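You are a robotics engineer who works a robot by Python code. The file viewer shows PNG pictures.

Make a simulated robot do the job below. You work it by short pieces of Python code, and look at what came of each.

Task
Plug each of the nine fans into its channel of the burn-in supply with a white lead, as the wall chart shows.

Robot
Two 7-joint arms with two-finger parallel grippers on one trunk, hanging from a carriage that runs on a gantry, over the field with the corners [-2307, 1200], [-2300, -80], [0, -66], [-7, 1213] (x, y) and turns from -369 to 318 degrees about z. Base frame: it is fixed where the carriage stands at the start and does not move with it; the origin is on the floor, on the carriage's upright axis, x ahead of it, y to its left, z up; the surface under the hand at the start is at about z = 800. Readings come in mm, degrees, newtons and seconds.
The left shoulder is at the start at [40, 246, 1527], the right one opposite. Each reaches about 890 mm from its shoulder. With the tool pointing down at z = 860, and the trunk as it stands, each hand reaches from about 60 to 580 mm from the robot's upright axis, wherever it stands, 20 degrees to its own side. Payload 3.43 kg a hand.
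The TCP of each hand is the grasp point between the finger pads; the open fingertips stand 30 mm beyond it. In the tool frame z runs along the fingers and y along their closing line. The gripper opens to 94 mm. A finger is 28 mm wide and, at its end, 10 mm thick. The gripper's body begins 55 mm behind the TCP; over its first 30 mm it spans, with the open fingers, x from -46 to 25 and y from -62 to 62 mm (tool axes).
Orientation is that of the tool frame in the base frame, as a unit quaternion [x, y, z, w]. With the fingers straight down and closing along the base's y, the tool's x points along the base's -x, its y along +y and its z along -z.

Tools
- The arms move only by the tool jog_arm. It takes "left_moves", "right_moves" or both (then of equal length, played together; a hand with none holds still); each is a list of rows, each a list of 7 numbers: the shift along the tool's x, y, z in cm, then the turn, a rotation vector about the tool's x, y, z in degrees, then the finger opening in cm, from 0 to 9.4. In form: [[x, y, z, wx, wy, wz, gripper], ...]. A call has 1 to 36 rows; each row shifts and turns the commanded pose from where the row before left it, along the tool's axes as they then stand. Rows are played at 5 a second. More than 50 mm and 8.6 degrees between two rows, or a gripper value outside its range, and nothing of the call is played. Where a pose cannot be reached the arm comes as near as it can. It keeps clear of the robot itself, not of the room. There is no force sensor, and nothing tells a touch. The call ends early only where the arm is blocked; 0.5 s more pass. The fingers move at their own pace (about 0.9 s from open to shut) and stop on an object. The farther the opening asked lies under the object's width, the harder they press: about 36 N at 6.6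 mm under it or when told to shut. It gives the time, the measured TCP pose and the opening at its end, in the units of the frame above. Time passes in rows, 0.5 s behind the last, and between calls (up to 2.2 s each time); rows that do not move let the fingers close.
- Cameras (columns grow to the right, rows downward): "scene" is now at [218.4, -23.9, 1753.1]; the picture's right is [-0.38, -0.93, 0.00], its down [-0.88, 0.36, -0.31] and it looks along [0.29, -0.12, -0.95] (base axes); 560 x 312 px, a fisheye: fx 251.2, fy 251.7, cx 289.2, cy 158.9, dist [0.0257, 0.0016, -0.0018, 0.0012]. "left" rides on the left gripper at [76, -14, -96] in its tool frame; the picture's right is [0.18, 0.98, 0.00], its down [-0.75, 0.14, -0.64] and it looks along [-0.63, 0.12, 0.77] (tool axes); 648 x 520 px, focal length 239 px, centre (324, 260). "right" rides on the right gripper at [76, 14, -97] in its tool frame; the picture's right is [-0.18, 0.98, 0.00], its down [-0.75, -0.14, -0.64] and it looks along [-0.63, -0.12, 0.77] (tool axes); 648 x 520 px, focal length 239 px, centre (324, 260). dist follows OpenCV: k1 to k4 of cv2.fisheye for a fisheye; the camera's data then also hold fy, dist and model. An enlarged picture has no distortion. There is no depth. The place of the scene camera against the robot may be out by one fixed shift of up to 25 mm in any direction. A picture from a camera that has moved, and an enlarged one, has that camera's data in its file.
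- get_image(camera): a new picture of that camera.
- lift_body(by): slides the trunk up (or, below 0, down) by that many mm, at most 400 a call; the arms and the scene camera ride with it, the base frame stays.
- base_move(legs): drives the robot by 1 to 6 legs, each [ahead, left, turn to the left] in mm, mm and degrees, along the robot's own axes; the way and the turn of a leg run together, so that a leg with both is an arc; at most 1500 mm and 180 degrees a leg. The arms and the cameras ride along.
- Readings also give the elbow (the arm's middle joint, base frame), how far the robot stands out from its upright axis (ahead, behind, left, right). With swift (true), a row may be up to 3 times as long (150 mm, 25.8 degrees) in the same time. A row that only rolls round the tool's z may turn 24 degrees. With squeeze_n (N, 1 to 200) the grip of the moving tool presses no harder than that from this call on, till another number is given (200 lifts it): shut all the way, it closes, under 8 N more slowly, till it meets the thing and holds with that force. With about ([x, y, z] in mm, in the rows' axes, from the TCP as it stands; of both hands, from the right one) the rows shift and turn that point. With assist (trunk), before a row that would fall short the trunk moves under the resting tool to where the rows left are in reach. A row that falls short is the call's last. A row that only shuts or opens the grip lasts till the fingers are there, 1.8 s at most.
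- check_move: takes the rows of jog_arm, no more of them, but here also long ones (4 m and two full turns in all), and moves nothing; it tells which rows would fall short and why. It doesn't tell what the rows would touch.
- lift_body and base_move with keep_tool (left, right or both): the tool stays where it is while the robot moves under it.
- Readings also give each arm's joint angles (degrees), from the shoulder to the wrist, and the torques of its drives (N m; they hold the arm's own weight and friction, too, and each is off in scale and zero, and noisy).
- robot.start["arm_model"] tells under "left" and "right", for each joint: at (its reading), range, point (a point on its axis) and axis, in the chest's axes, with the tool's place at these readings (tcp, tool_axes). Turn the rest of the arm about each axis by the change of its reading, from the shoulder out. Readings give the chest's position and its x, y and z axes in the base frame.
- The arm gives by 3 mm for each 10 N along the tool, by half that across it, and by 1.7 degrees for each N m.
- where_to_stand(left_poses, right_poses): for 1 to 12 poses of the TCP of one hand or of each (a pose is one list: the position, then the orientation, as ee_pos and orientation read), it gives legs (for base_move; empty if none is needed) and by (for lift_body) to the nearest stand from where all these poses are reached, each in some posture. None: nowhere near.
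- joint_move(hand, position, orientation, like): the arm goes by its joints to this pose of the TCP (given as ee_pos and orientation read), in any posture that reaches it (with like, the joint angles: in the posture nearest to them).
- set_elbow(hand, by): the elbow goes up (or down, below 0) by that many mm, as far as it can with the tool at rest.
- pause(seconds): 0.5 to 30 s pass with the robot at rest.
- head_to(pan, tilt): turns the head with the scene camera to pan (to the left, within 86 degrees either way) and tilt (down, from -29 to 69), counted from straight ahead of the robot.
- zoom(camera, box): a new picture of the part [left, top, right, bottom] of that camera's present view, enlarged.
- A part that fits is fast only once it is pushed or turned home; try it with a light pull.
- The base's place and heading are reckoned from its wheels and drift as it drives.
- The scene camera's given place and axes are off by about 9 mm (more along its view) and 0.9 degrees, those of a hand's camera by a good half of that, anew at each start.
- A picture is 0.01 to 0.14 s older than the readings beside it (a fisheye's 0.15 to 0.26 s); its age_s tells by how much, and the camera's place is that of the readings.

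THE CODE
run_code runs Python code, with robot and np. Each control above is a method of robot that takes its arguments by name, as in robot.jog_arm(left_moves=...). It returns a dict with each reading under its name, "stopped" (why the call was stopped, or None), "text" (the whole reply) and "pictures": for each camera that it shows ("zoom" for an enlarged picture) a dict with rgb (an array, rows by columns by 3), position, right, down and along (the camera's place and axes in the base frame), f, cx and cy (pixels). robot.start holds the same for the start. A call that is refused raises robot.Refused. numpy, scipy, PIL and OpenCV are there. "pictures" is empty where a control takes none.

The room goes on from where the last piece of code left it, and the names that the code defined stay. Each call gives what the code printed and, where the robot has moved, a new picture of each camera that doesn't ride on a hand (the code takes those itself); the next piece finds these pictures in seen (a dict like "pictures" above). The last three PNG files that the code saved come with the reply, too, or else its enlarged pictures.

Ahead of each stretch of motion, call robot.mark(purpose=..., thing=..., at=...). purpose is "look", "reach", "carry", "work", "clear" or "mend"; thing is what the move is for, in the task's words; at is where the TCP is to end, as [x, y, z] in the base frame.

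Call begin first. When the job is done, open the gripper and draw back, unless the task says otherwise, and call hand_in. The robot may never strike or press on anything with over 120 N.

Request:
begin()

```text
The code runs in /workdir/runs/start0.
time: 0.0
left_ee_pos: [461.6, -7.1, 1157.3]
left_orientation: [0.0, 1.0, 0.0, -0.001]
left_grip_width: 94.2
left_joint angles: [19.8, -8.8, -32.4, 93.6, 8.0, -115.2, 26.1]
left_joint torques: [15.41, -9.16, 0.71, 5.5, -0.22, 0.17, -0.07]
left_elbow: [177.8, 178.6, 1221.8]
right_ee_pos: [219.1, -234.8, 1029.8]
right_orientation: [-0.001, 1.0, 0.0, 0.001]
right_grip_width: 93.8
right_joint angles: [-24.8, 25.5, -32.5, 126.7, 70.2, -96.3, -30.1]
right_joint torques: [0.63, 3.22, 1.28, 7.22, 0.01, 0.08, 0.0]
right_elbow: [-67.1, -376.3, 1235.2]
trunk travel left (down, up): [-680.0, 101.0]
robot x, y, heading: [4.1, -0.6, -0.0]
stands out: [515.0, 144.0, 312.0, 455.0]
chest position: [-0.5, 0.8, 1525.7]
chest axes: [[1.0, 0.0, 0.0], [0.0, 1.0, 0.0], [0.0, 0.0, 1.0]]
head pan, tilt: [-22.2, 71.9]
at 0 s; pictures: scene
```

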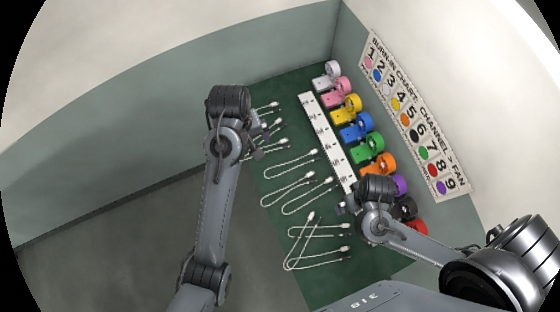

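```python
from PIL import Image
import json
print({k:v for k,v in robot.start.items() if k not in ('pictures','text')})
p=robot.start['pictures']['scene']
print({k:v for k,v in p.items() if k!='rgb'})
def save(p,name,scale=1):
    im=Image.fromarray(p['rgb'])
    if scale!=1: im=im.resize((int(im.width*scale),int(im.height*scale)),Image.LANCZOS)
    im.save(name)
L=robot.get_image(camera='left')['pictures']['left']; R=robot.get_image(camera='right')['pictures']['right']
print({k:v for k,v in L.items() if k!='rgb'})
save(p,'s.png',3); save(L,'l.png',2); save(R,'r.png',2)
```

```text
{'stopped': None, 'time': 0.0, 'left_ee_pos': [461.6, -7.1, 1157.3], 'left_orientation': [0.0, 1.0, 0.0, -0.001], 'left_grip_width': 94.2, 'left_joint angles': [19.8, -8.8, -32.4, 93.6, 8.0, -115.2, 26.1], 'left_joint torques': [15.41, -9.16, 0.71, 5.5, -0.22, 0.17, -0.07], 'left_elbow': [177.8, 178.6, 1221.8], 'right_ee_pos': [219.1, -234.8, 1029.8], 'right_orientation': [-0.001, 1.0, 0.0, 0.001], 'right_grip_width': 93.8, 'right_joint angles': [-24.8, 25.5, -32.5, 126.7, 70.2, -96.3, -30.1], 'right_joint torques': [0.63, 3.22, 1.28, 7.22, 0.01, 0.08, 0.0], 'right_elbow': [-67.1, -376.3, 1235.2], 'trunk travel left (down, up)': [-680.0, 101.0], 'robot x, y, heading': [4.1, -0.6, -0.0], 'stands out': [515.0, 144.0, 312.0, 455.0], 'chest position': [-0.5, 0.8, 1525.7], 'chest axes': [[1.0, 0.0, 0.0], [0.0, 1.0, 0.0], [0.0, 0.0, 1.0]], 'head pan, tilt': [-22.2, 71.9], 'arm_model': {'left': {'at': [19.76, -8.84, -32.39, 93.63, 7.96, -115.17, 26.08], 'range': [[-66.0, 170.0], [-23.0, 147.0], [-147.0, 147.0], [2.0, 144.0], [-84.0, 84.0], [-115.0, 115.0], [-172.0, 172.0]], 'point': [[40.0, 173.2, 0.0], [40.0, 246.2, 0.0], [74.0, 230.6, -94.5], [177.2, 177.5, -303.7], [399.7, 25.0, -212.8], [463.3,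 -6.1, -179.5], [463.3, -6.1, -234.5]], 'axis': [[0.0, -1.0, 0.0], [0.9411, 0.0, 0.3381], [-0.3341, 0.1538, 0.9299], [-0.548, -0.8344, -0.0589], [-0.382, 0.187, 0.905], [-0.4396, -0.8982, 0.0], [0.0, 0.0, 1.0]], 'slides': [False, False, False, False, False, False, False], 'tcp': [463.3, -6.2, -369.5], 'tool_axes': [[-1.0, 0.0, 0.0], [0.0, 1.0, 0.0], [0.0, 0.0, -1.0]]}, 'right': {'at': [-24.82, 25.46, -32.46, 126.74, 70.2, -96.33, -30.06], 'range': [[-66.0, 170.0], [-23.0, 147.0], [-147.0, 147.0], [2.0, 144.0], [-84.0, 84.0], [-115.0, 115.0], [-172.0, 172.0]], 'point': [[40.0, -173.2, 0.0], [40.0, -246.2, 0.0], [1.5, -289.9, -83.3], [-67.5, -376.7, -295.2], [151.4, -195.7, -315.4], [218.7, -234.6, -306.8], [218.7, -234.6, -361.8]], 'axis': [[0.0, -1.0, 0.0], [-0.9076, 0.0, 0.4197], [-0.379, -0.4299, -0.8195], [0.6394, -0.7618, 0.104], [0.0965, -0.0547, -0.9938], [-0.5012, -0.8654, -0.001], [0.0011, 0.0006, -1.0]], 'slides': [False, False, False, False, False, False, False], 'tcp': [218.9, -234.5, -496.8], 'tool_axes': [[-1.0, 0.0003, -0.0011], [0.0003, 1.0, 0.0006], [0.0011, 0.0006, -1.0]]}}}
{'position': array([ 218.4,  -23.9, 1753.1]), 'right': array([-0.3775, -0.926 ,  0.    ]), 'down': array([-0.8804,  0.359 , -0.31  ]), 'along': array([ 0.287 , -0.117 , -0.9507]), 'f': 251.2, 'cx': 289.2, 'cy': 158.9, 'fy': 251.7, 'dist': array([ 0.0257,  0.0016, -0.0018,  0.0012]), 'model': 'fisheye', 'age_s': 0.219}
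{'position': array([ 387.2,  -20.9, 1254.5]), 'right': array([-1.850e-01,  9.828e-01, -9.000e-04]), 'down': array([0.7526, 0.1421, 0.643 ]), 'along': array([ 0.6321,  0.1183, -0.7659]), 'f': 238.9, 'cx': 324.0, 'cy': 260.0, 'age_s': 0.048}
at 0 s; pictures: s.png, l.png, r.png
```

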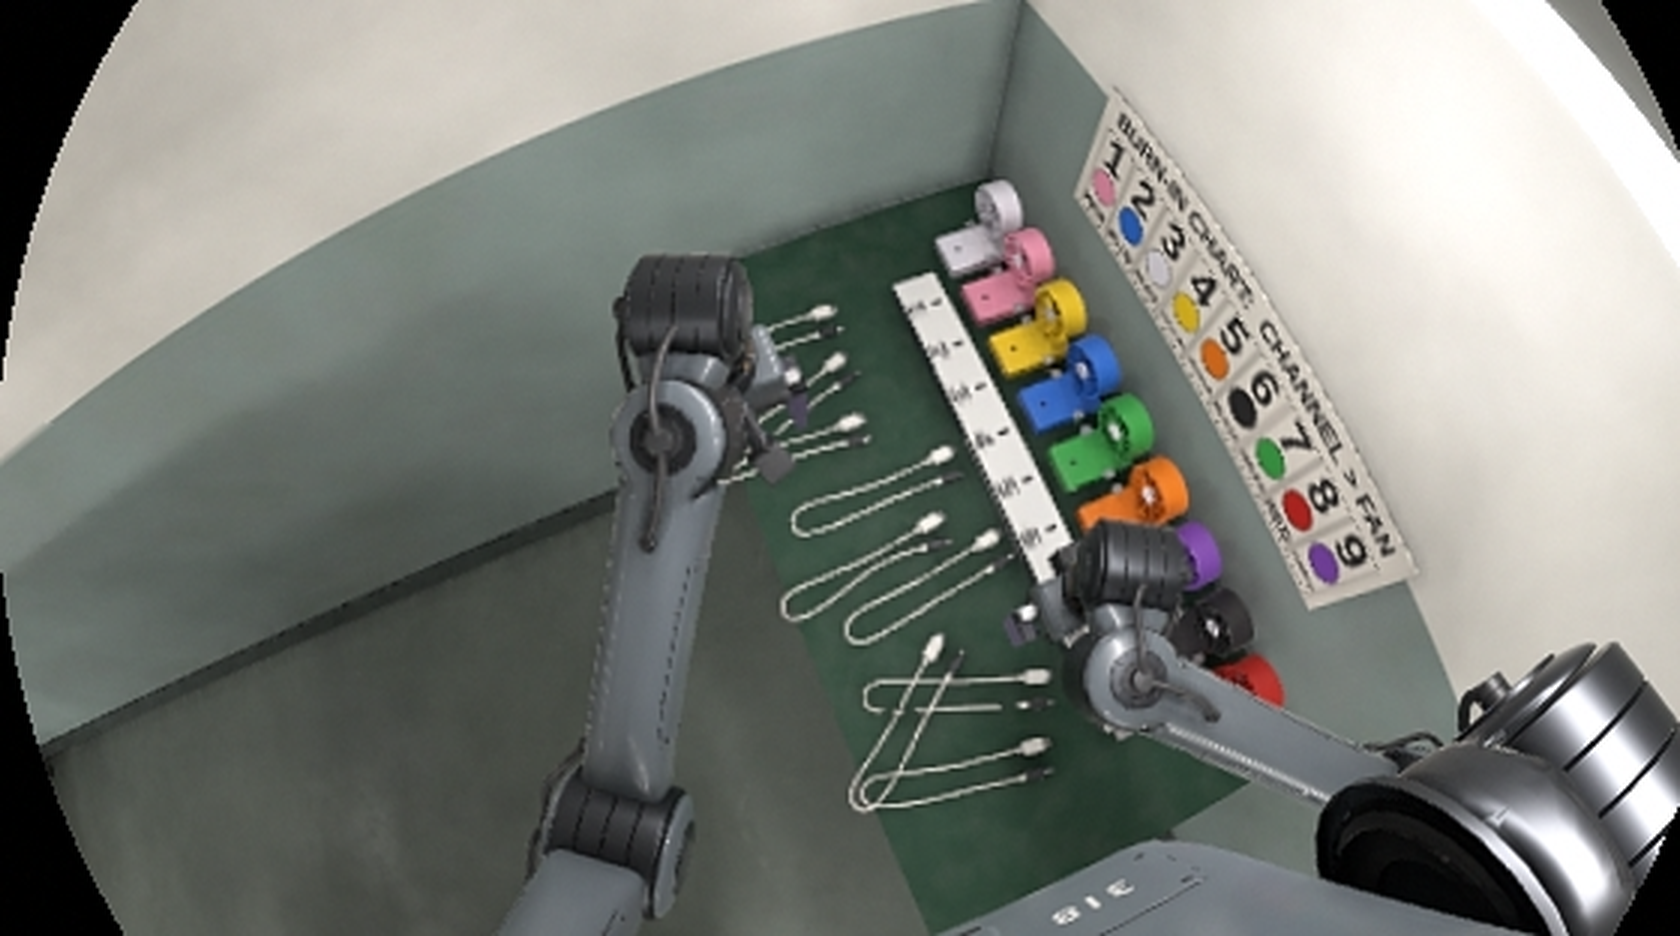

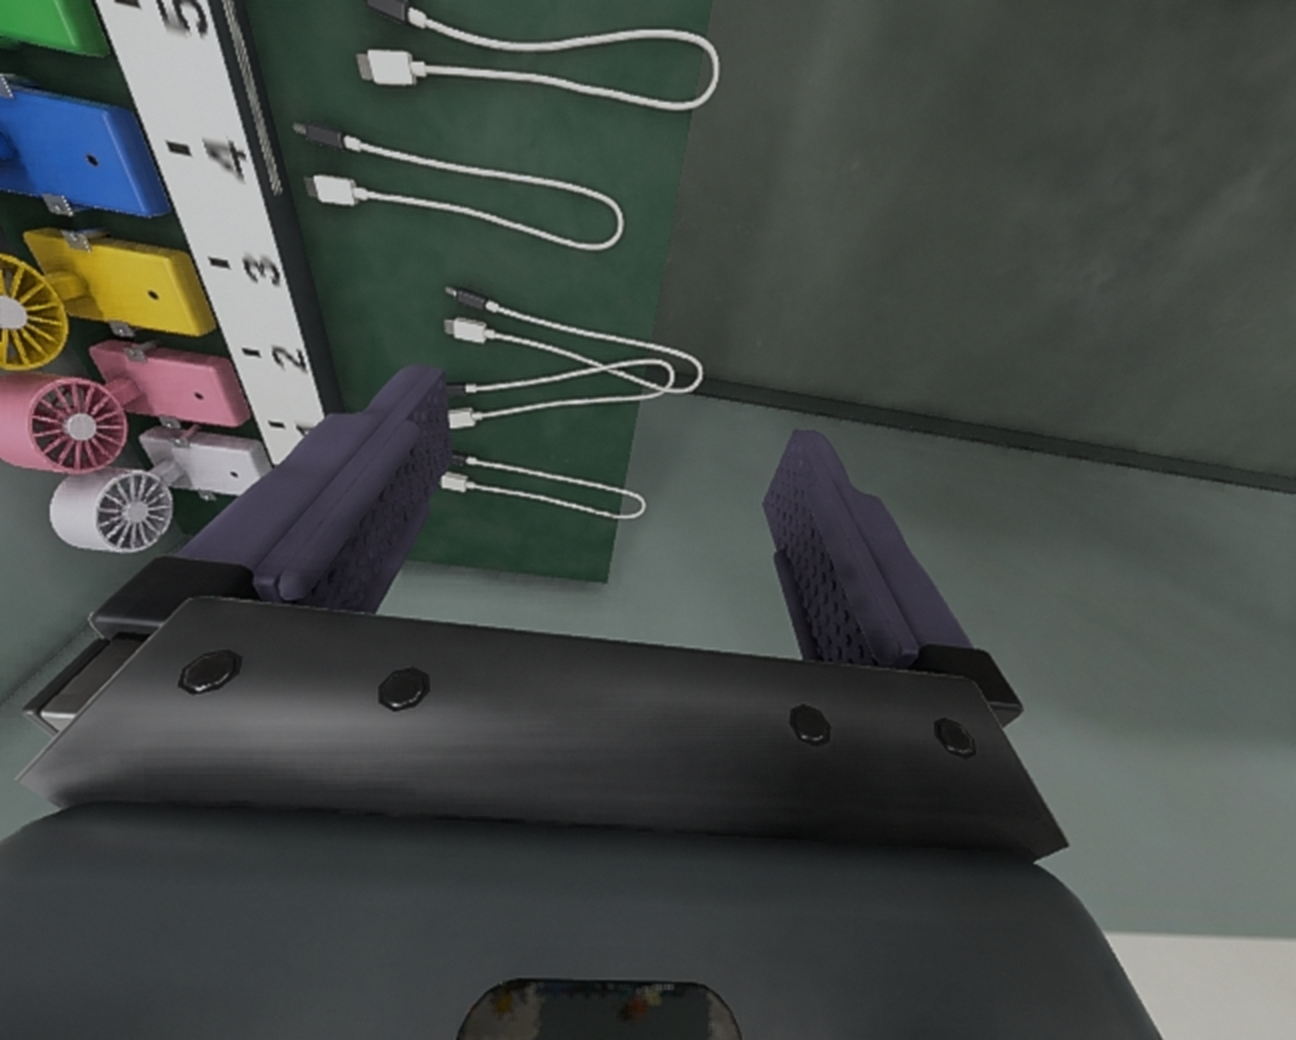

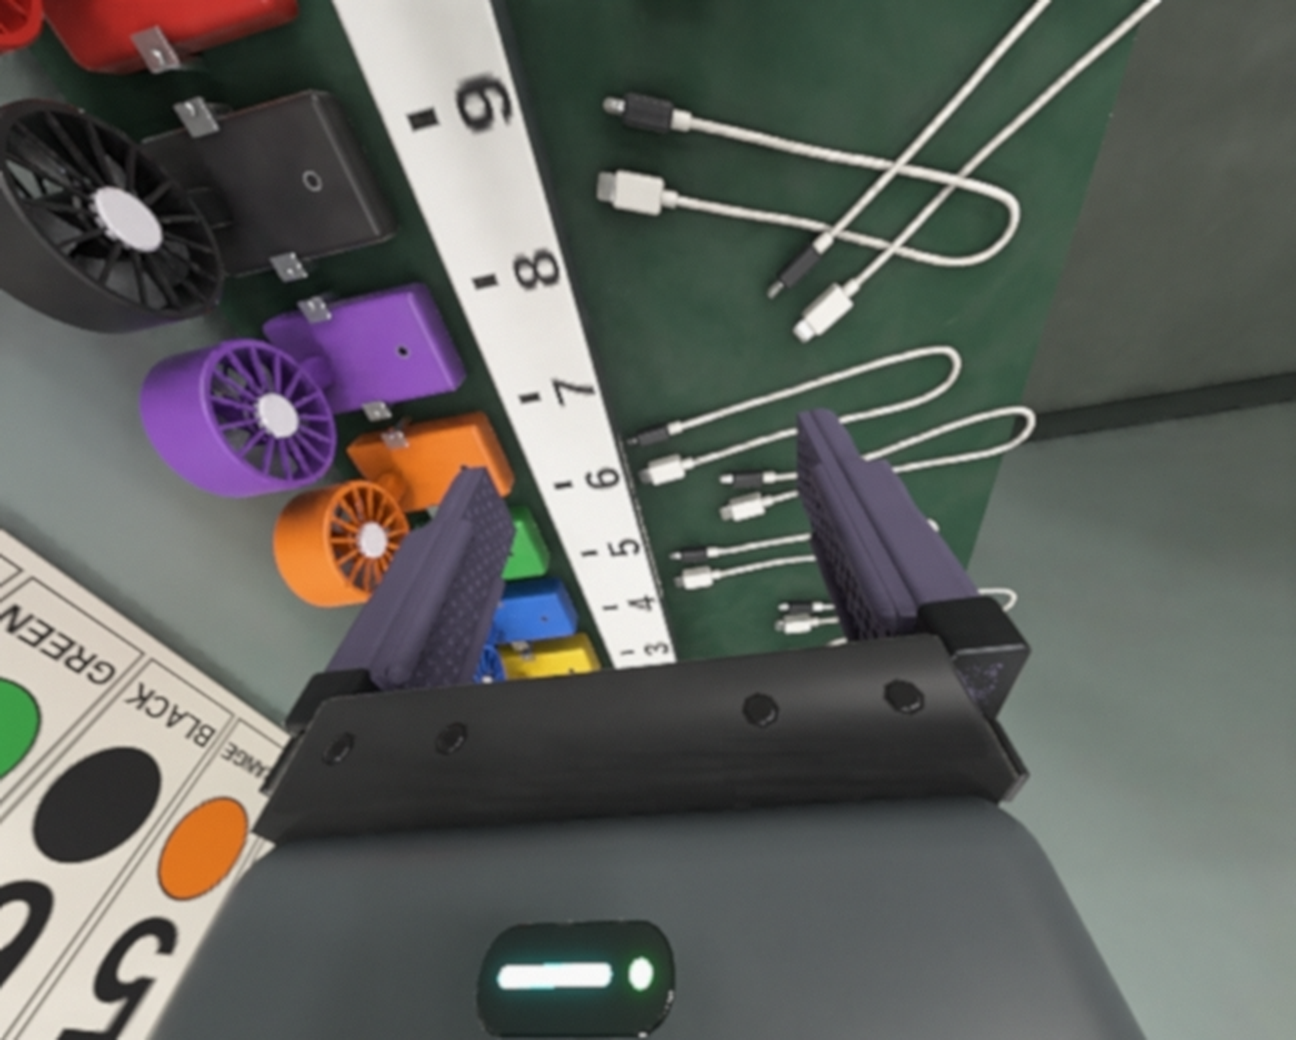

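```python
def zm(cam,box,name=None):
    r=robot.zoom(camera=cam,box=box)
    z=r['pictures']['zoom']
    if name: save(z,name)
    return z
z=zm('scene',[350,20,480,210],'a.png')
print({k:v for k,v in z.items() if k!='rgb'}, z['rgb'].shape)
z2=zm('scene',[230,80,370,290],'b.png')
z3=zm('right',[280,20,400,130],'c.png')
print({k:v for k,v in z3.items() if k!='rgb'}, z3['rgb'].shape)
```

```text
{'position': array([ 218.4,  -23.9, 1753.1]), 'right': array([-0.3775, -0.926 ,  0.    ]), 'down': array([-0.8804,  0.359 , -0.31  ]), 'along': array([ 0.287 , -0.117 , -0.9507]), 'f': 548.2, 'cx': -78.6, 'cy': 421.4, 'age_s': 0.219} (560, 560, 3)
{'position': array([ 142.7, -220.9, 1127.5]), 'right': array([0.1849, 0.9828, 0.001 ]), 'down': array([ 0.753 , -0.1423,  0.6424]), 'along': array([ 0.6315, -0.1179, -0.7663]), 'f': 1129.3, 'cx': 248.4, 'cy': 1134.5, 'age_s': 0.038} (520, 648, 3)
at 0 s; pictures: a.png, b.png, c.png
```

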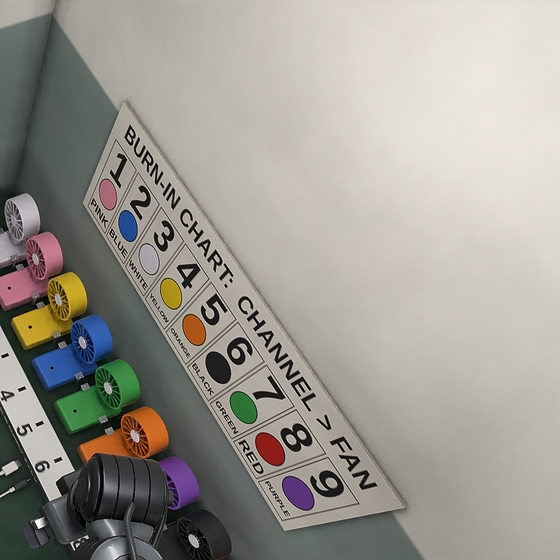

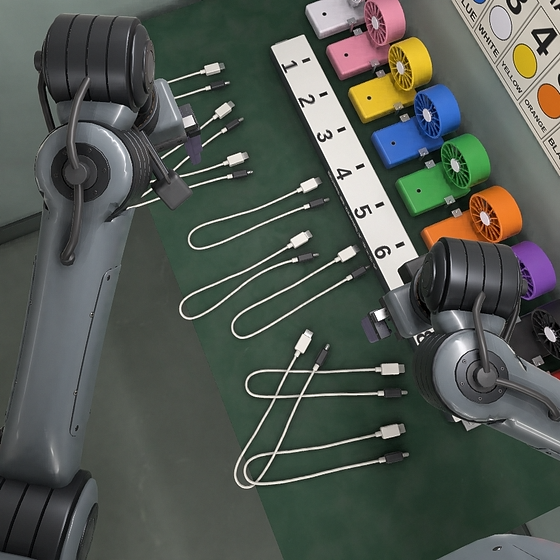

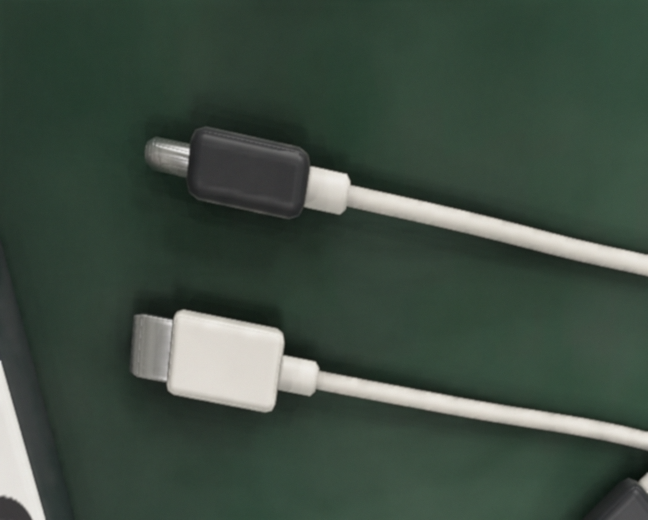

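```python
z=zm('right',[180,20,288,128],'a.png')
z2=zm('right',[110,40,218,148],'b.png')
z3=zm('right',[360,90,468,198],'c.png')
```

```text
at 0 s; pictures: a.png, b.png, c.png
```

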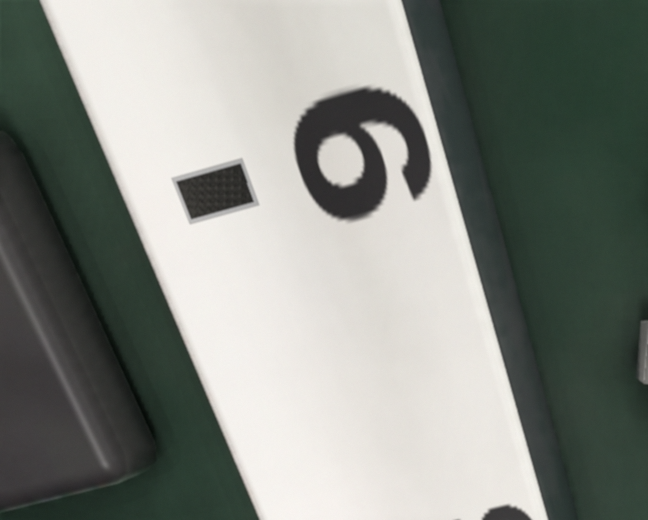

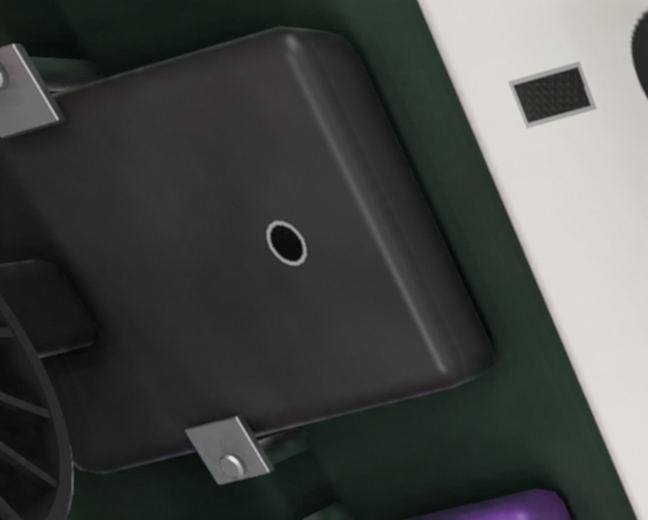

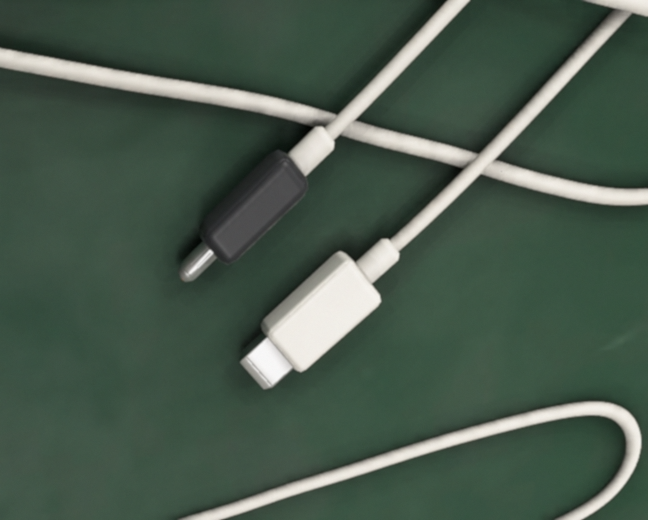

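```python
z=zm('left',[20,40,160,160],'a.png')
z2=zm('left',[130,0,238,108],'b.png')
z3=zm('left',[200,130,380,280],'c.png')
```

```text
at 0 s; pictures: a.png, b.png, c.png
```

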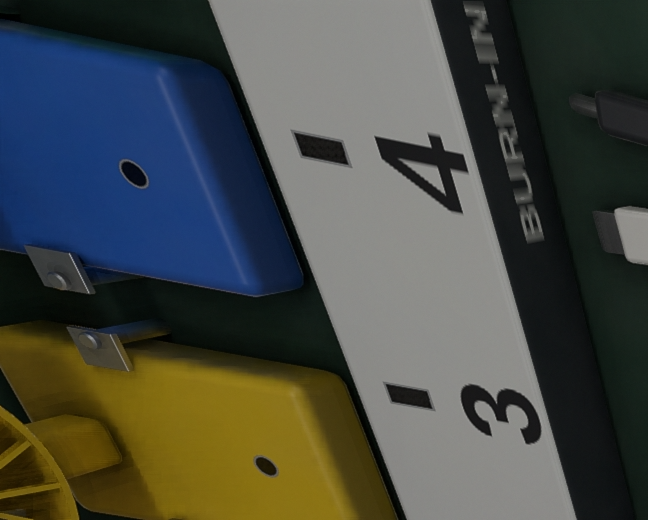

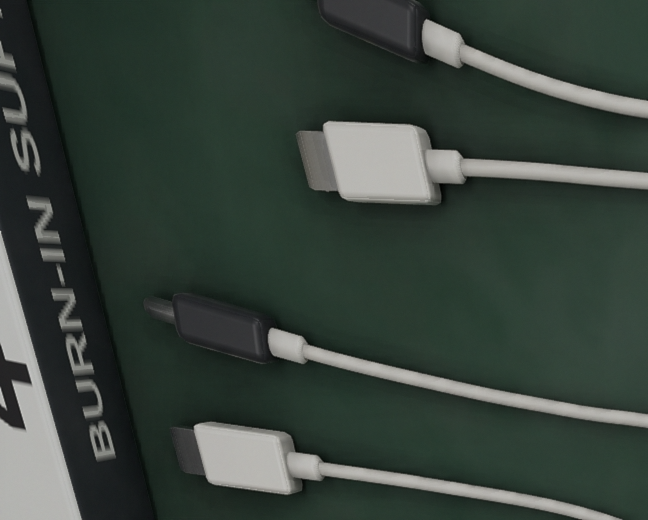

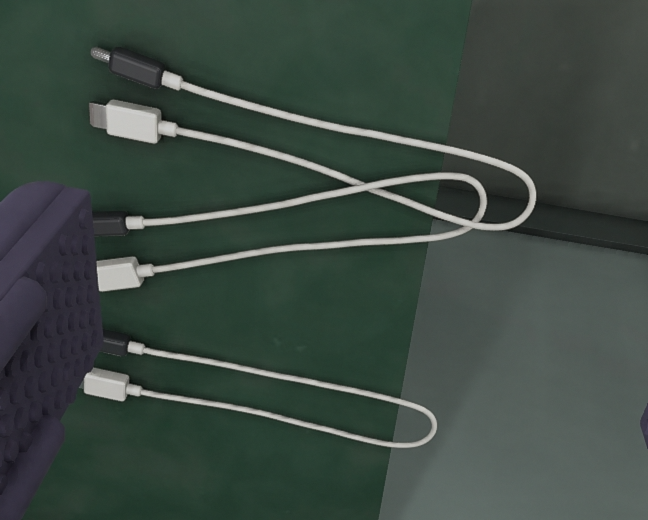

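```python
import cv2
from scipy.spatial.transform import Rotation as Rot
np.set_printoptions(precision=2,suppress=True,linewidth=160)
def axes(p): return np.array([p['right'],p['down'],p['along']],float)
def proj(p,X):
    X=np.asarray(X,float); c=(X-np.asarray(p['position']))@axes(p).T
    if p.get('model')=='fisheye':
        r=np.hypot(c[...,0],c[...,1])+1e-9; th=np.arctan2(r,c[...,2]); k=p['dist']
        td=th*(1+k[0]*th**2+k[1]*th**4+k[2]*th**6+k[3]*th**8)
        return np.stack([p['cx']+p['f']*td*c[...,0]/r,p['cy']+p['fy']*td*c[...,1]/r],-1)
    z=np.where(c[...,2]>1,c[...,2],np.nan)
    return np.stack([p['cx']+p['f']*c[...,0]/z,p['cy']+p['f']*c[...,1]/z],-1)
def ray(p,uv):
    d=np.array([(uv[0]-p['cx'])/p['f'],(uv[1]-p['cy'])/p['f'],1.])@axes(p)
    return np.asarray(p['position'],float),d/np.linalg.norm(d)
def onz(p,uv,z):
    o,d=ray(p,uv); return o+d*(z-o[2])/d[2]
def tri(obs):
    A=np.zeros((3,3));b=np.zeros(3);rs=[]
    for p,uv in obs:
        o,d=ray(p,uv);M=np.eye(3)-np.outer(d,d);A+=M;b+=M@o;rs.append((o,M))
    X=np.linalg.solve(A,b)
    return X,[round(float(np.linalg.norm(M@(X-o))),2) for o,M in rs]
def topview(p,z,x0,x1,y0,y1,s=1.5,grid=50):
    # picture: right=-x, down=+y (as one stands before the bench)
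    xs=x1-(np.arange(int((x1-x0)*s))+.5)/s; ys=y0+(np.arange(int((y1-y0)*s))+.5)/s
    X=np.stack(np.broadcast_arrays(xs[None,:],ys[:,None],z),-1)
    uv=np.nan_to_num(proj(p,X),nan=-10).astype(np.float32)-0.5
    im=cv2.remap(p['rgb'],uv[...,0],uv[...,1],cv2.INTER_CUBIC)
    if grid:
        for x in np.arange(np.ceil(x0/grid)*grid,x1,grid):
            u=int((x1-x)*s); im[::4,min(u,im.shape[1]-1)]=(255,255,0); cv2.putText(im,str(int(x)),(u+2,12),0,0.4,(255,255,0),1)
        for y in np.arange(np.ceil(y0/grid)*grid,y1,grid):
            v=int((y-y0)*s); im[min(v,im.shape[0]-1),::4]=(255,255,0); cv2.putText(im,str(int(y)),(2,v-2),0,0.4,(255,255,0),1)
    return im
def sv(im,name): Image.fromarray(im).save(name)
zs=zm('scene',[225,55,435,300])
print(zs['f'])
sv(topview(zs,800,-100,950,-600,0),'a.png')
sv(topview(L,800,-100,950,-600,0),'b.png')
sv(topview(R,800,-100,950,-600,0),'c.png')
```

```text
467.4
at 0 s; pictures: a.png, b.png, c.png
```

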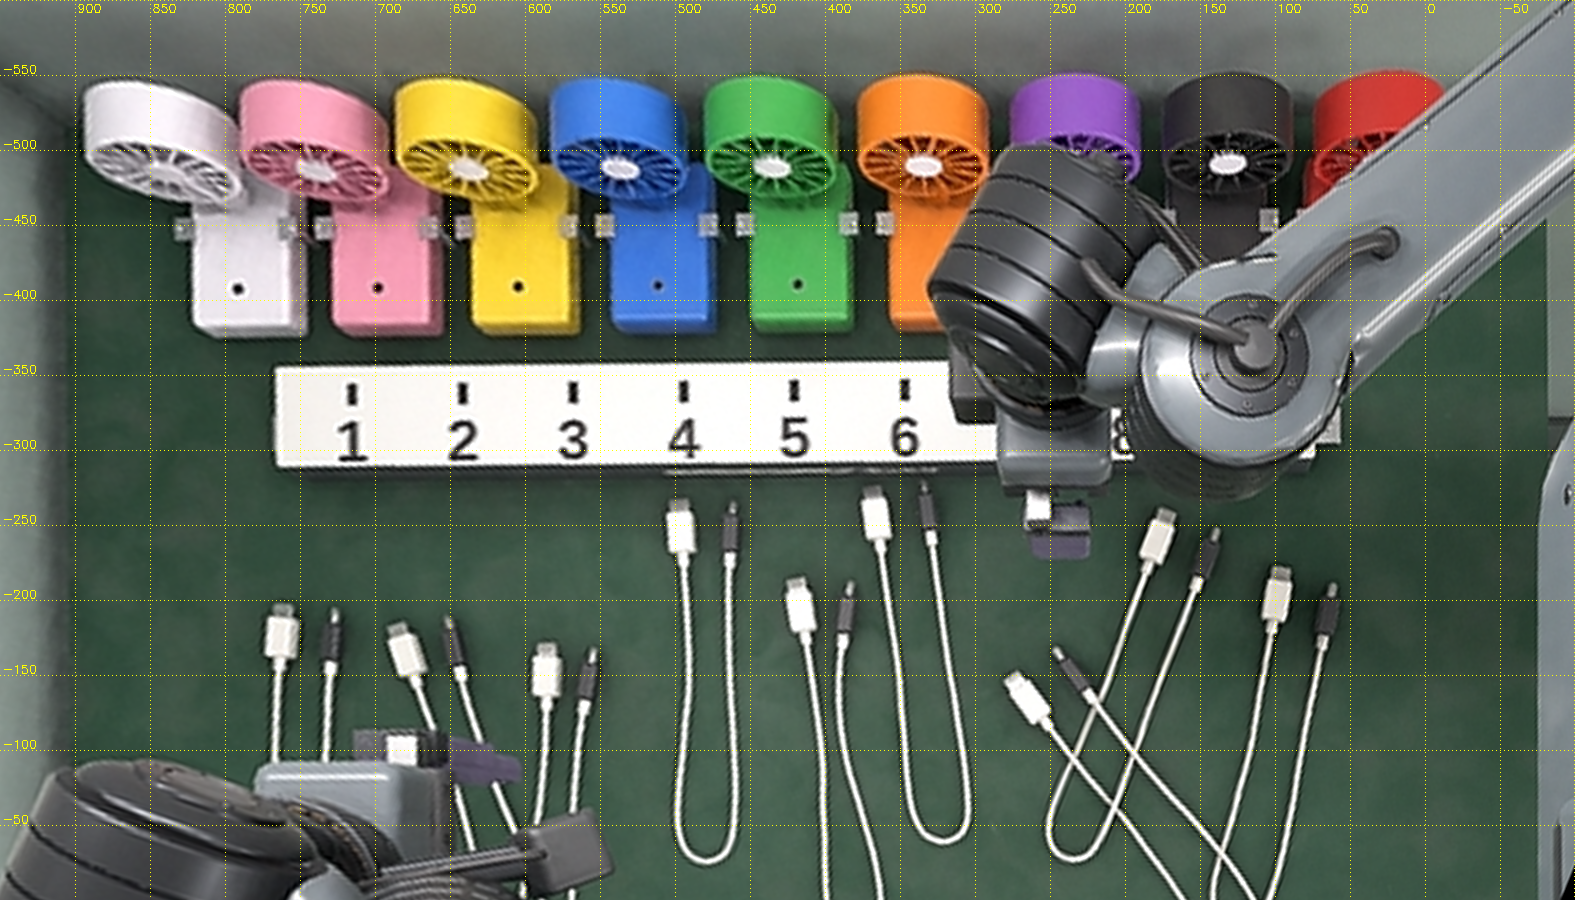

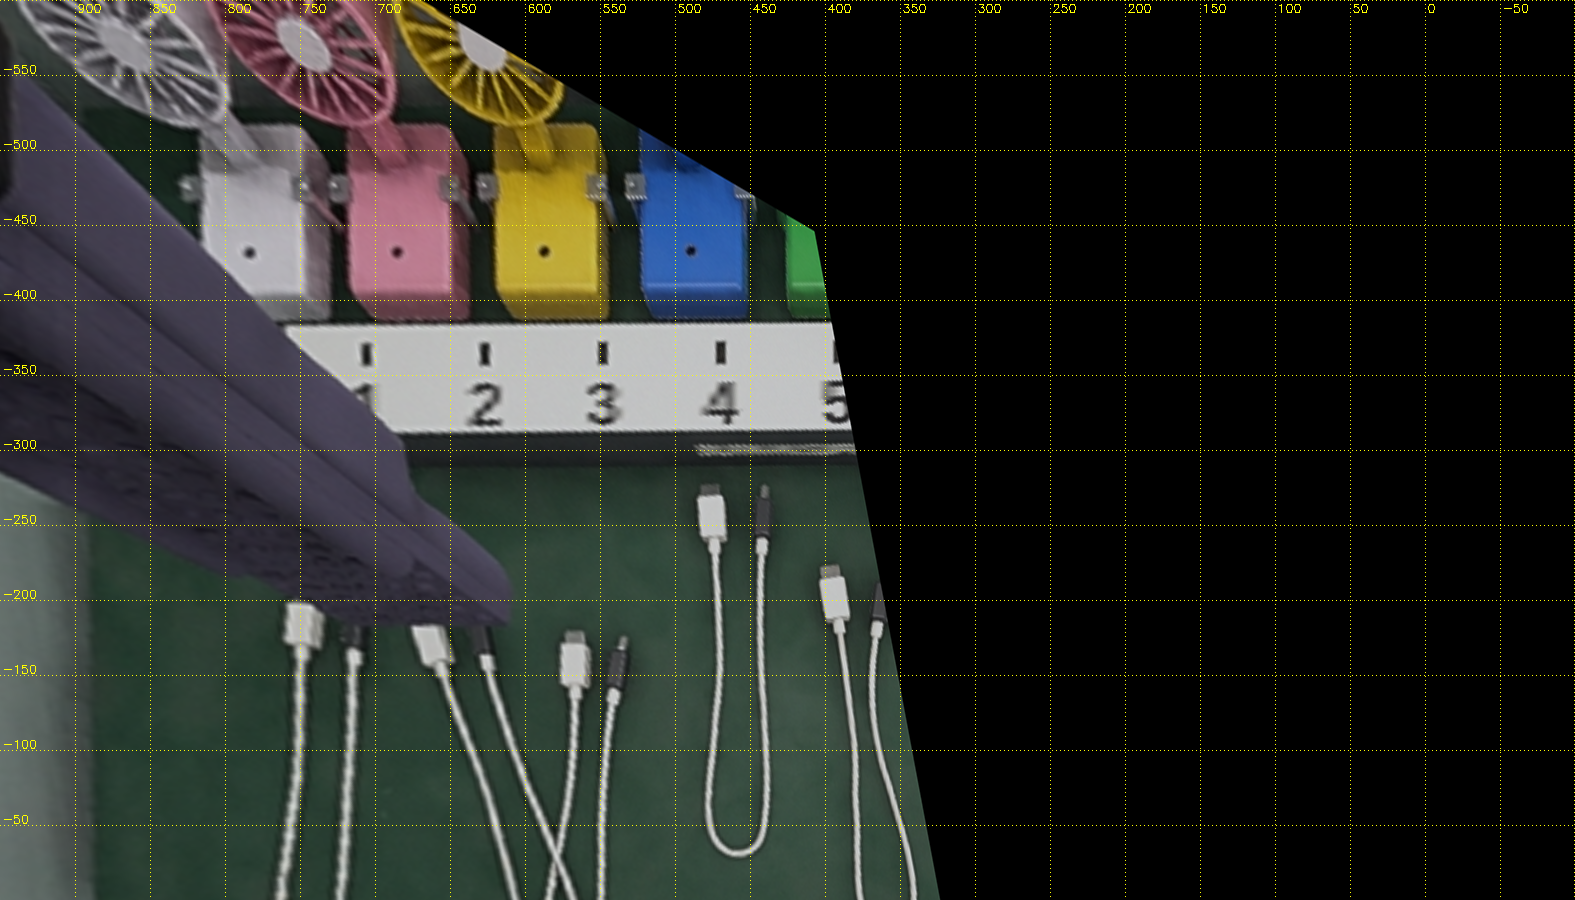

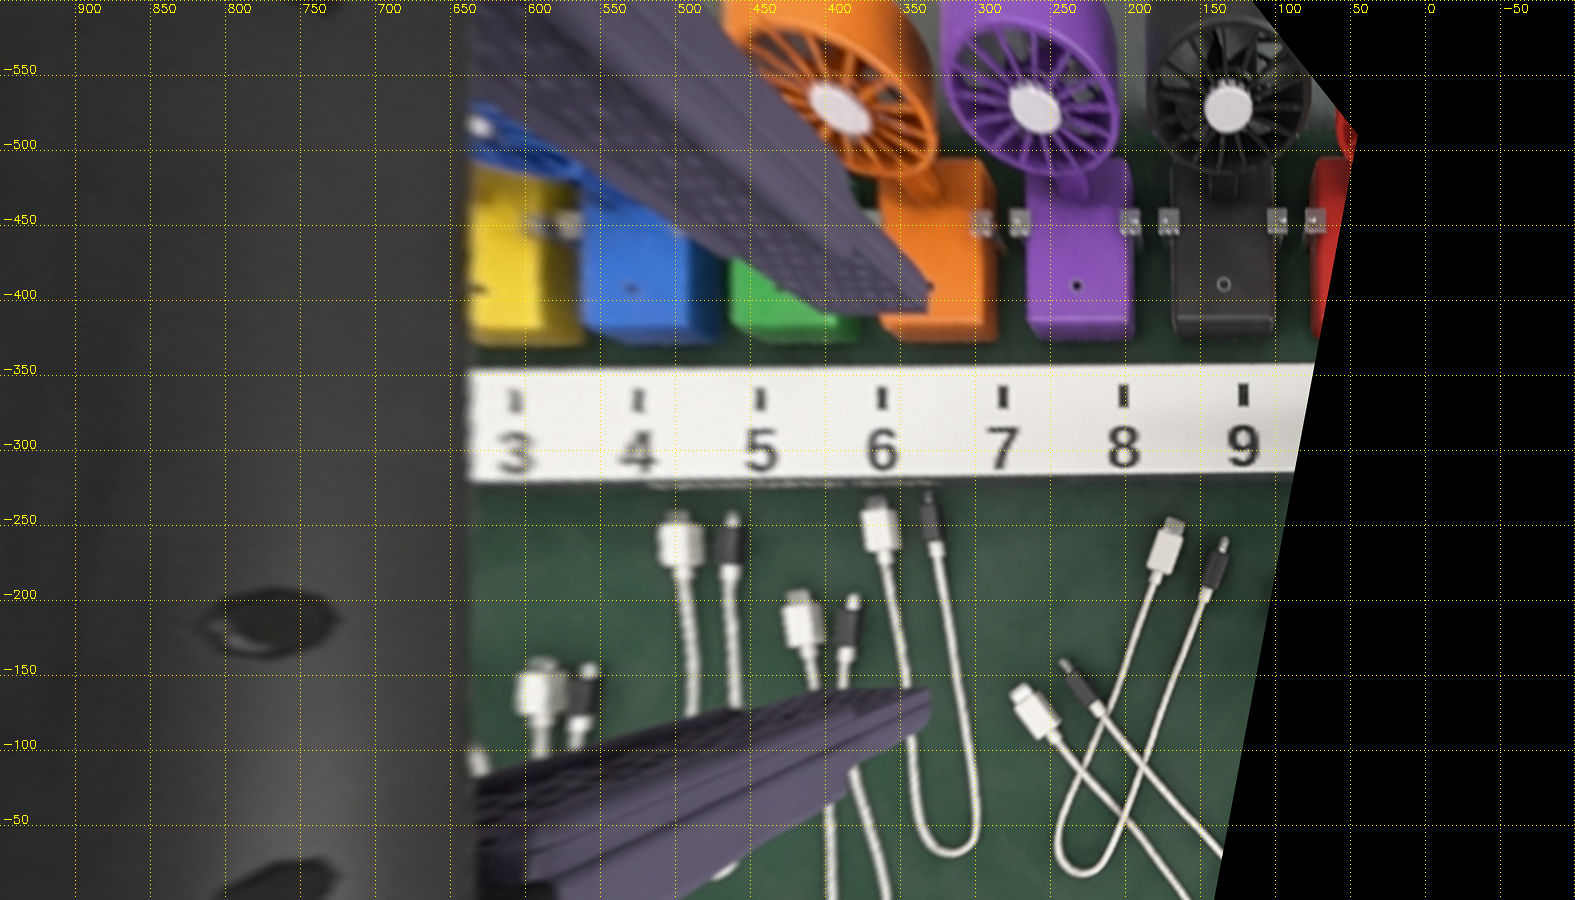

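```python
z=zm('scene',[195,75,295,175],'a.png')
z2=zm('scene',[325,165,425,265],'b.png')
z3=zm('left',[100,170,260,320],'c.png')
AM=robot.start['arm_model']
def fk(hand,q,full=False):
    m=AM[hand]; Rm=np.eye(3); t=np.zeros(3); pts=[]; axs=[]
    for i in range(7):
        a=np.array(m['axis'][i],float); a/=np.linalg.norm(a); p0=np.array(m['point'][i],float)
        pts.append(Rm@p0+t); axs.append(Rm@a)
        Ri=Rot.from_rotvec(a*np.radians(q[i]-m['at'][i])).as_matrix()
        t=Rm@(p0-Ri@p0)+t; Rm=Rm@Ri
    T=np.array(m['tool_axes'],float).T
    U,_,Vt=np.linalg.svd(T); T=U@Vt
    P=Rm@np.array(m['tcp'])+t
    if full: return P,Rm@T,np.array(pts),np.array(axs)
    return P,Rm@T
for h in ('left','right'):
    P,T,pts,axs=fk(h,np.zeros(7),True)
    print(h,P,'\n',T,'\n',np.c_[pts,axs])
help(robot.check_move)
print([a for a in dir(robot) if not a.startswith('_')])
```

```text
left [  40.17  246.04 -889.98] 
 [[-1.  0.  0.]
 [ 0.  1. -0.]
 [-0. -0. -1.]] 
 [[  40.    173.2     0.      0.     -1.      0.  ]
 [  40.    246.2     0.      1.      0.      0.  ]
 [  40.05  246.22 -101.63   -0.      0.      1.  ]
 [  71.35  246.12 -338.82    0.     -1.      0.  ]
 [  40.13  246.12 -621.75    1.      0.      0.  ]
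 [  40.16  246.15 -699.98    0.     -1.      0.  ]
 [  40.16  246.14 -754.98   -0.      0.      1.  ]]
right [  39.86 -246.18 -889.99] 
 [[-1. -0. -0.]
 [-0.  1. -0.]
 [ 0. -0. -1.]] 
 [[  40.   -173.2     0.      0.     -1.      0.  ]
 [  40.   -246.2     0.     -1.      0.     -0.  ]
 [  40.02 -246.21 -101.64    0.     -0.     -1.  ]
 [  71.23 -246.19 -338.75   -0.     -1.      0.  ]
 [  39.93 -246.19 -621.79   -1.     -0.      0.  ]
 [  39.85 -246.13 -699.99    0.     -1.      0.  ]
 [  39.82 -246.19 -754.99   -0.     -0.     -1.  ]]
Help on function call in module __main__:

call(**given)

['Refused', 'start']
at 0 s; pictures: a.png, b.png, c.png
```

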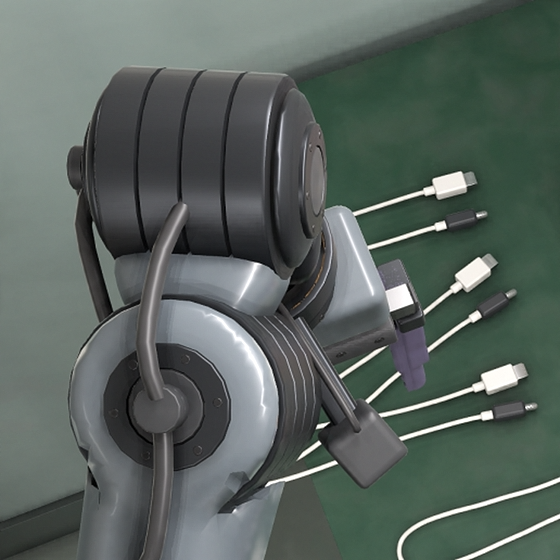

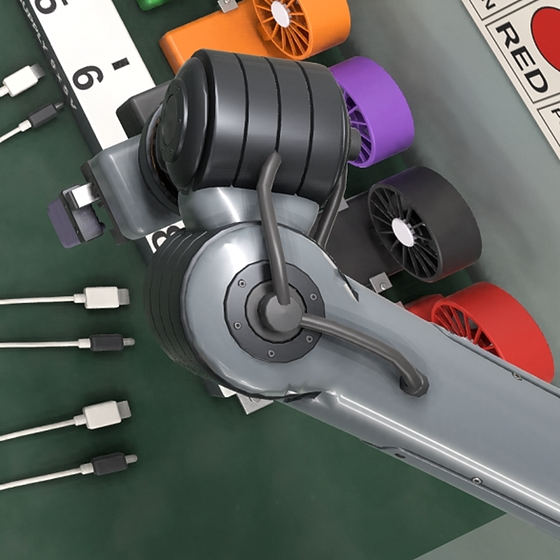

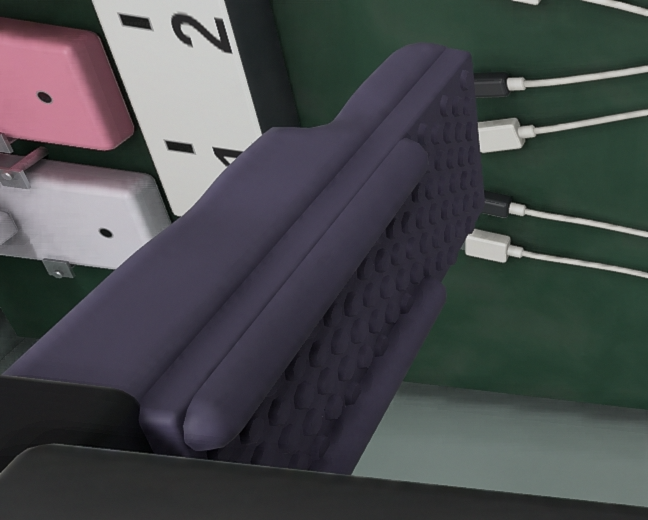

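```python
def Rq(q): return Rot.from_quat(q).as_matrix()
st=robot.start
def planeview(p,o,ex,ey,w,h,s=8,grid=10):
    # o: base point at picture centre; ex: right, ey: down
    us=(np.arange(int(w*s))+.5)/s-w/2; vs=(np.arange(int(h*s))+.5)/s-h/2
    X=np.asarray(o)+us[None,:,None]*np.asarray(ex)+vs[:,None,None]*np.asarray(ey)
    uv=np.nan_to_num(proj(p,X),nan=-10).astype(np.float32)-0.5
    im=cv2.remap(p['rgb'],uv[...,0],uv[...,1],cv2.INTER_CUBIC)
    if grid:
        for x in np.arange(-(w/2//grid)*grid,w/2,grid):
            u=int((x+w/2)*s); im[::5,min(u,im.shape[1]-1)]=(255,255,0); cv2.putText(im,str(int(x)),(u+2,12),0,0.4,(255,255,0),1)
        for y in np.arange(-(h/2//grid)*grid,h/2,grid):
            v=int((y+h/2)*s); im[min(v,im.shape[0]-1),::5]=(255,255,0); cv2.putText(im,str(int(y)),(2,v-2),0,0.4,(255,255,0),1)
    return im
ims=[]
for h,boxes in (('left',([110,170,250,320],[360,200,500,340])),('right',([150,220,290,360],[370,190,510,330]))):
    T=Rq(st[h+'_orientation']); P=np.array(st[h+'_ee_pos'])
    for sg,b in zip((-1,1),boxes):
        z=zm(h,b)
        im=planeview(z,P+T[:,1]*sg*47,T[:,0],-T[:,2],50,90,s=7)
        ims.append(np.clip(im*1.6,0,255).astype(np.uint8))
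sv(np.hstack(ims),'a.png')
```

```text
at 0 s; pictures: a.png
```

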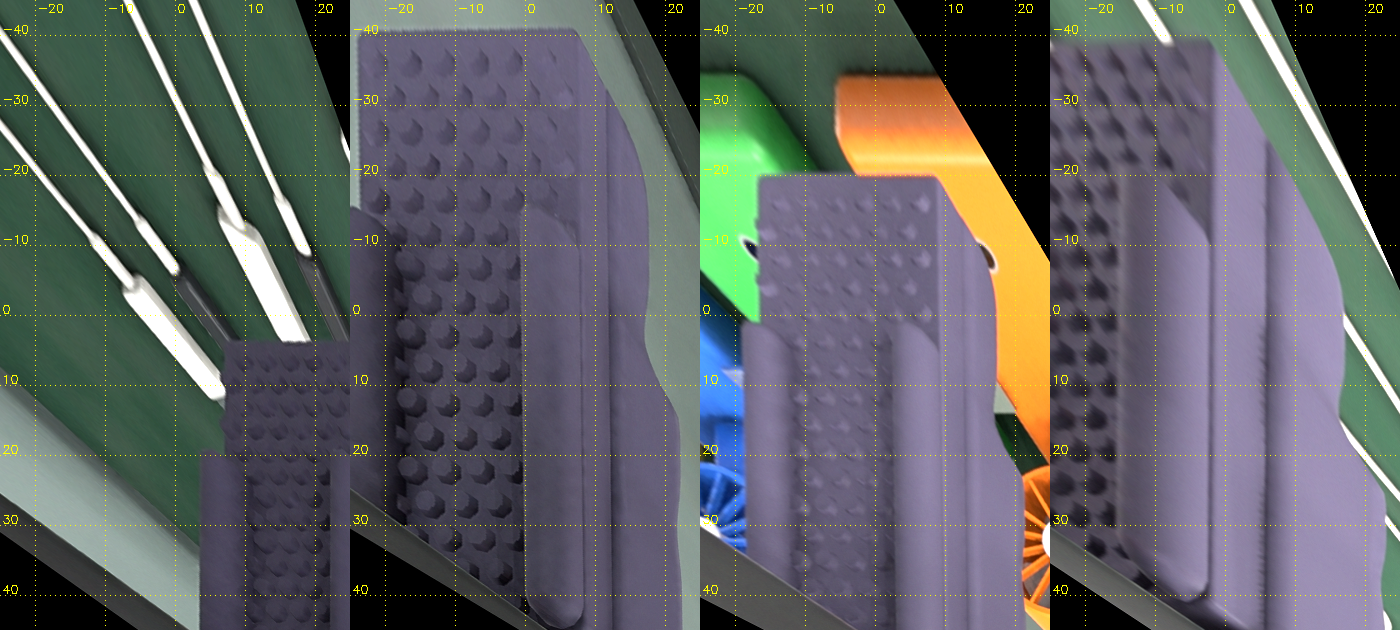

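```python
from scipy.optimize import least_squares
def toolR(d,u,a):
    d=np.asarray(d,float);u=np.asarray(u,float);a=np.radians(a)
    z=np.sin(a)*d-np.cos(a)*u; x=np.cos(a)*d+np.sin(a)*u
    return np.c_[x,np.cross(z,x),z]
def Rz(deg): return Rot.from_euler('z',deg,degrees=True).as_matrix()
def graspR(psi,a): return toolR([np.sin(np.radians(psi)),-np.cos(np.radians(psi)),0],[0,0,1],a)
def insR(phi,a): return toolR([0,0,-1],[-np.cos(np.radians(phi)),np.sin(np.radians(phi)),0],a)
# fast FK
def _rot(a,th):
    K=np.array([[0,-a[2],a[1]],[a[2],0,-a[0]],[-a[1],a[0],0]]); return np.eye(3)+np.sin(th)*K+(1-np.cos(th))*K@K
Z0={h:fk(h,np.zeros(7),True) for h in ('left','right')}
def fk2(h,q):
    P0,T0,p0,a0=Z0[h]; Rm=np.eye(3); t=np.zeros(3); pts=np.zeros((7,3)); ax=np.zeros((7,3))
    for i in range(7):
        pts[i]=Rm@p0[i]+t; ax[i]=Rm@a0[i]; Ri=_rot(a0[i],np.radians(q[i])); t=Rm@(p0[i]-Ri@p0[i])+t; Rm=Rm@Ri
    return Rm@P0+t,Rm@T0,pts,ax
RNG=np.array(AM['left']['range']); MID=RNG.mean(1); HALF=(RNG[:,1]-RNG[:,0])/2
def ik(h,P,T,stance,q0,iters=60,center=0.3):
    C=np.array([stance[0],stance[1],stance[3]]); B=Rz(stance[2]); Pc=B.T@(np.asarray(P)-C); Tc=B.T@T
    q=np.array(q0,float)
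    for it in range(iters):
        p,t,pts,ax=fk2(h,q)
        e=np.r_[(Pc-p)/300,Rot.from_matrix(Tc@t.T).as_rotvec()]
        J=np.r_[np.cross(ax,p-pts).T/300,ax.T]
        Ji=J.T@np.linalg.inv(J@J.T+1e-4*np.eye(6))
        n=(q-MID)/HALF; g=-n**5*center*(1 if it<iters-8 else 0)
        dq=Ji@e+(np.eye(7)-Ji@J)@g
        dq*=min(1,0.35/(np.abs(dq).max()+1e-9))
        q=np.clip(q+np.degrees(dq),RNG[:,0],RNG[:,1])
    p,t,pts,ax=fk2(h,q)
    err=np.linalg.norm(Pc-p)+np.degrees(np.linalg.norm(Rot.from_matrix(Tc@t.T).as_rotvec()))
    return q,err,(B@pts.T).T+C
def bestik(h,P,T,stance):
    out=[]
    for j7 in (-120,0,120):
        q,e,pts=ik(h,P,T,stance,[20,30,0,80,0,0,j7],40)
        if e<1.5: out.append((min((q-RNG[:,0]).min(),(RNG[:,1]-q).min()),q,pts))
    return max(out,key=lambda o:o[0]) if out else None
a=55
tg={'g750':([750,-150,830],graspR(0,a)),'u695':([680,-330,860],insR(0,a)),'b770/45':([760,-385,860],insR(45,a)),'b770/80':([765,-380,860],insR(80,a)),
    'g400':([400,-180,830],graspR(0,a)),'u407':([390,-330,860],insR(0,a)),'b410/45':([400,-385,860],insR(45,a)),'b410/90':([410,-380,860],insR(90,a))}
for h,stance in (('right',(0,0,0,1400)),('right',(0,0,0,1250)),('right',(0,0,25,1300)),('left',(0,-60,-45,1350)),('left',(0,-60,-75,1350))):
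    print(h,stance)
    for k,(P,T) in tg.items():
        o=bestik(h,P,T,stance)
        print('  ',k,None if o is None else (round(o[0]),o[1].round(0),'elbow',o[2][3].round(0)))
```

```text
right (0, 0, 0, 1400)
   g750 None
   u695 (45, array([ 41.,  28., -50.,  47., -25., -26.,  64.]), 'elbow', array([ 259., -384., 1179.]))
   b770/45 None
   b770/80 None
   g400 (1, array([  27.,   11.,  -71.,   64.,    2., -114.,  -37.]), 'elbow', array([ 201., -280., 1102.]))
   u407 (36, array([-25.,  24.,   0., 108., -16., -44.,  32.]), 'elbow', array([ -64., -382., 1106.]))
   b410/45 (40, array([ -8.,  45., -32., 104.,  12., -68.,  79.]), 'elbow', array([  29., -472., 1146.]))
   b410/90 (19, array([  8.,  34., -41.,  90.,  30., -96.,  96.]), 'elbow', array([ 103., -418., 1113.]))
right (0, 0, 0, 1250)
   g750 None
   u695 (38, array([ 28.,  15.,   2.,  74., -34., -63.,  32.]), 'elbow', array([ 222., -332.,  975.]))
   b770/45 (30, array([ 58.,  17., -37.,  32., -18., -60.,  78.]), 'elbow', array([ 333., -326., 1097.]))
   b770/80 None
   g400 None
   u407 (14, array([-21.,  41.,   8., 130., -55., -55.,  81.]), 'elbow', array([ -23., -470., 1002.]))
   b410/45 (19, array([ -9.,  45., -26., 125.,  50., -89.,  36.]), 'elbow', array([  28., -475.,  999.]))
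   b410/90 (2, array([  98.,   35., -136.,  106.,  -82.,  -16., -107.]), 'elbow', array([ 331., -421., 1271.]))
right (0, 0, 25, 1300)
   g750 None
   u695 (49, array([ -6.,  67., -10.,  90., -35., -32.,  94.]), 'elbow', array([ 286., -479., 1158.]))
   b770/45 (51, array([ 20.,  45.,  -6.,  63., -31., -64.,  95.]), 'elbow', array([ 342., -375., 1085.]))
   b770/80 (33, array([ 36.,  36., -12.,  44.,  -7., -82.,  99.]), 'elbow', array([ 394., -303., 1095.]))
   g400 None
   u407 (13, array([-43.,  -5.,  47., 131., -47., -46.,  42.]), 'elbow', array([ -59., -292., 1038.]))
   b410/45 (15, array([-39.,  -0.,  24., 129.,  36., -67.,  18.]), 'elbow', array([ -28., -298., 1019.]))
   b410/90 (10, array([ -34.,   26.,   19.,  121.,   -6., -105.,  115.]), 'elbow', array([  75., -409., 1034.]))
left (0, -60, -45, 1350)
   g750 (31, array([  48.,   45.,  -94.,   33.,    2.,   48., -116.]), 'elbow', array([ 494.,  105., 1175.]))
   u695 (40, array([ 38.,  17., -42.,  55.,  -6., -68.,  82.]), 'elbow', array([ 417.,  -15., 1106.]))
   b770/45 None
   b770/80 None
   g400 (36, array([  16.,   62.,  -79.,  106.,   12.,   -6., -136.]), 'elbow', array([ 445.,  246., 1174.]))
   u407 (17, array([ 33.,  17., -79.,  88.,  35., -98.,  81.]), 'elbow', array([ 381.,    2., 1073.]))
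   b410/45 (43, array([ 22.,  20., -58.,  92.,   2., -69.,  58.]), 'elbow', array([ 364.,   50., 1053.]))
   b410/90 (45, array([ 32.,  30., -57.,  89., -39., -35.,  56.]), 'elbow', array([ 432.,   67., 1100.]))
left (0, -60, -75, 1350)
   g750 (46, array([-20.,  70., -46.,  49.,  36.,  41., -95.]), 'elbow', array([ 541.,   70., 1213.]))
   u695 (40, array([ -3.,  39.,   1.,  86., -20., -75.,  98.]), 'elbow', array([ 461.,    4., 1087.]))
   b770/45 (53, array([ 12.,  59., -22.,  66., -31., -26.,  84.]), 'elbow', array([ 539.,  -26., 1174.]))
   b770/80 (51, array([ 26.,  65., -44.,  53., -33.,   9.,  61.]), 'elbow', array([ 558.,  -47., 1211.]))
   g400 (33, array([ -30.,   71.,  -60.,  111.,   49.,   -4., -133.]), 'elbow', array([ 536.,   97., 1226.]))
   u407 (12, array([  10.,   44.,  -57.,  111.,   25., -103.,  105.]), 'elbow', array([ 473.,  -40., 1095.]))
   b410/45 (33, array([-15.,  12., -17., 111.,  47., -62.,   3.]), 'elbow', array([ 291.,   33., 1019.]))
   b410/90 (33, array([-19.,  32.,   1., 111., -38., -43.,  44.]), 'elbow', array([ 408.,   74., 1070.]))
at 0 s; pictures: none, as the robot has not moved
```

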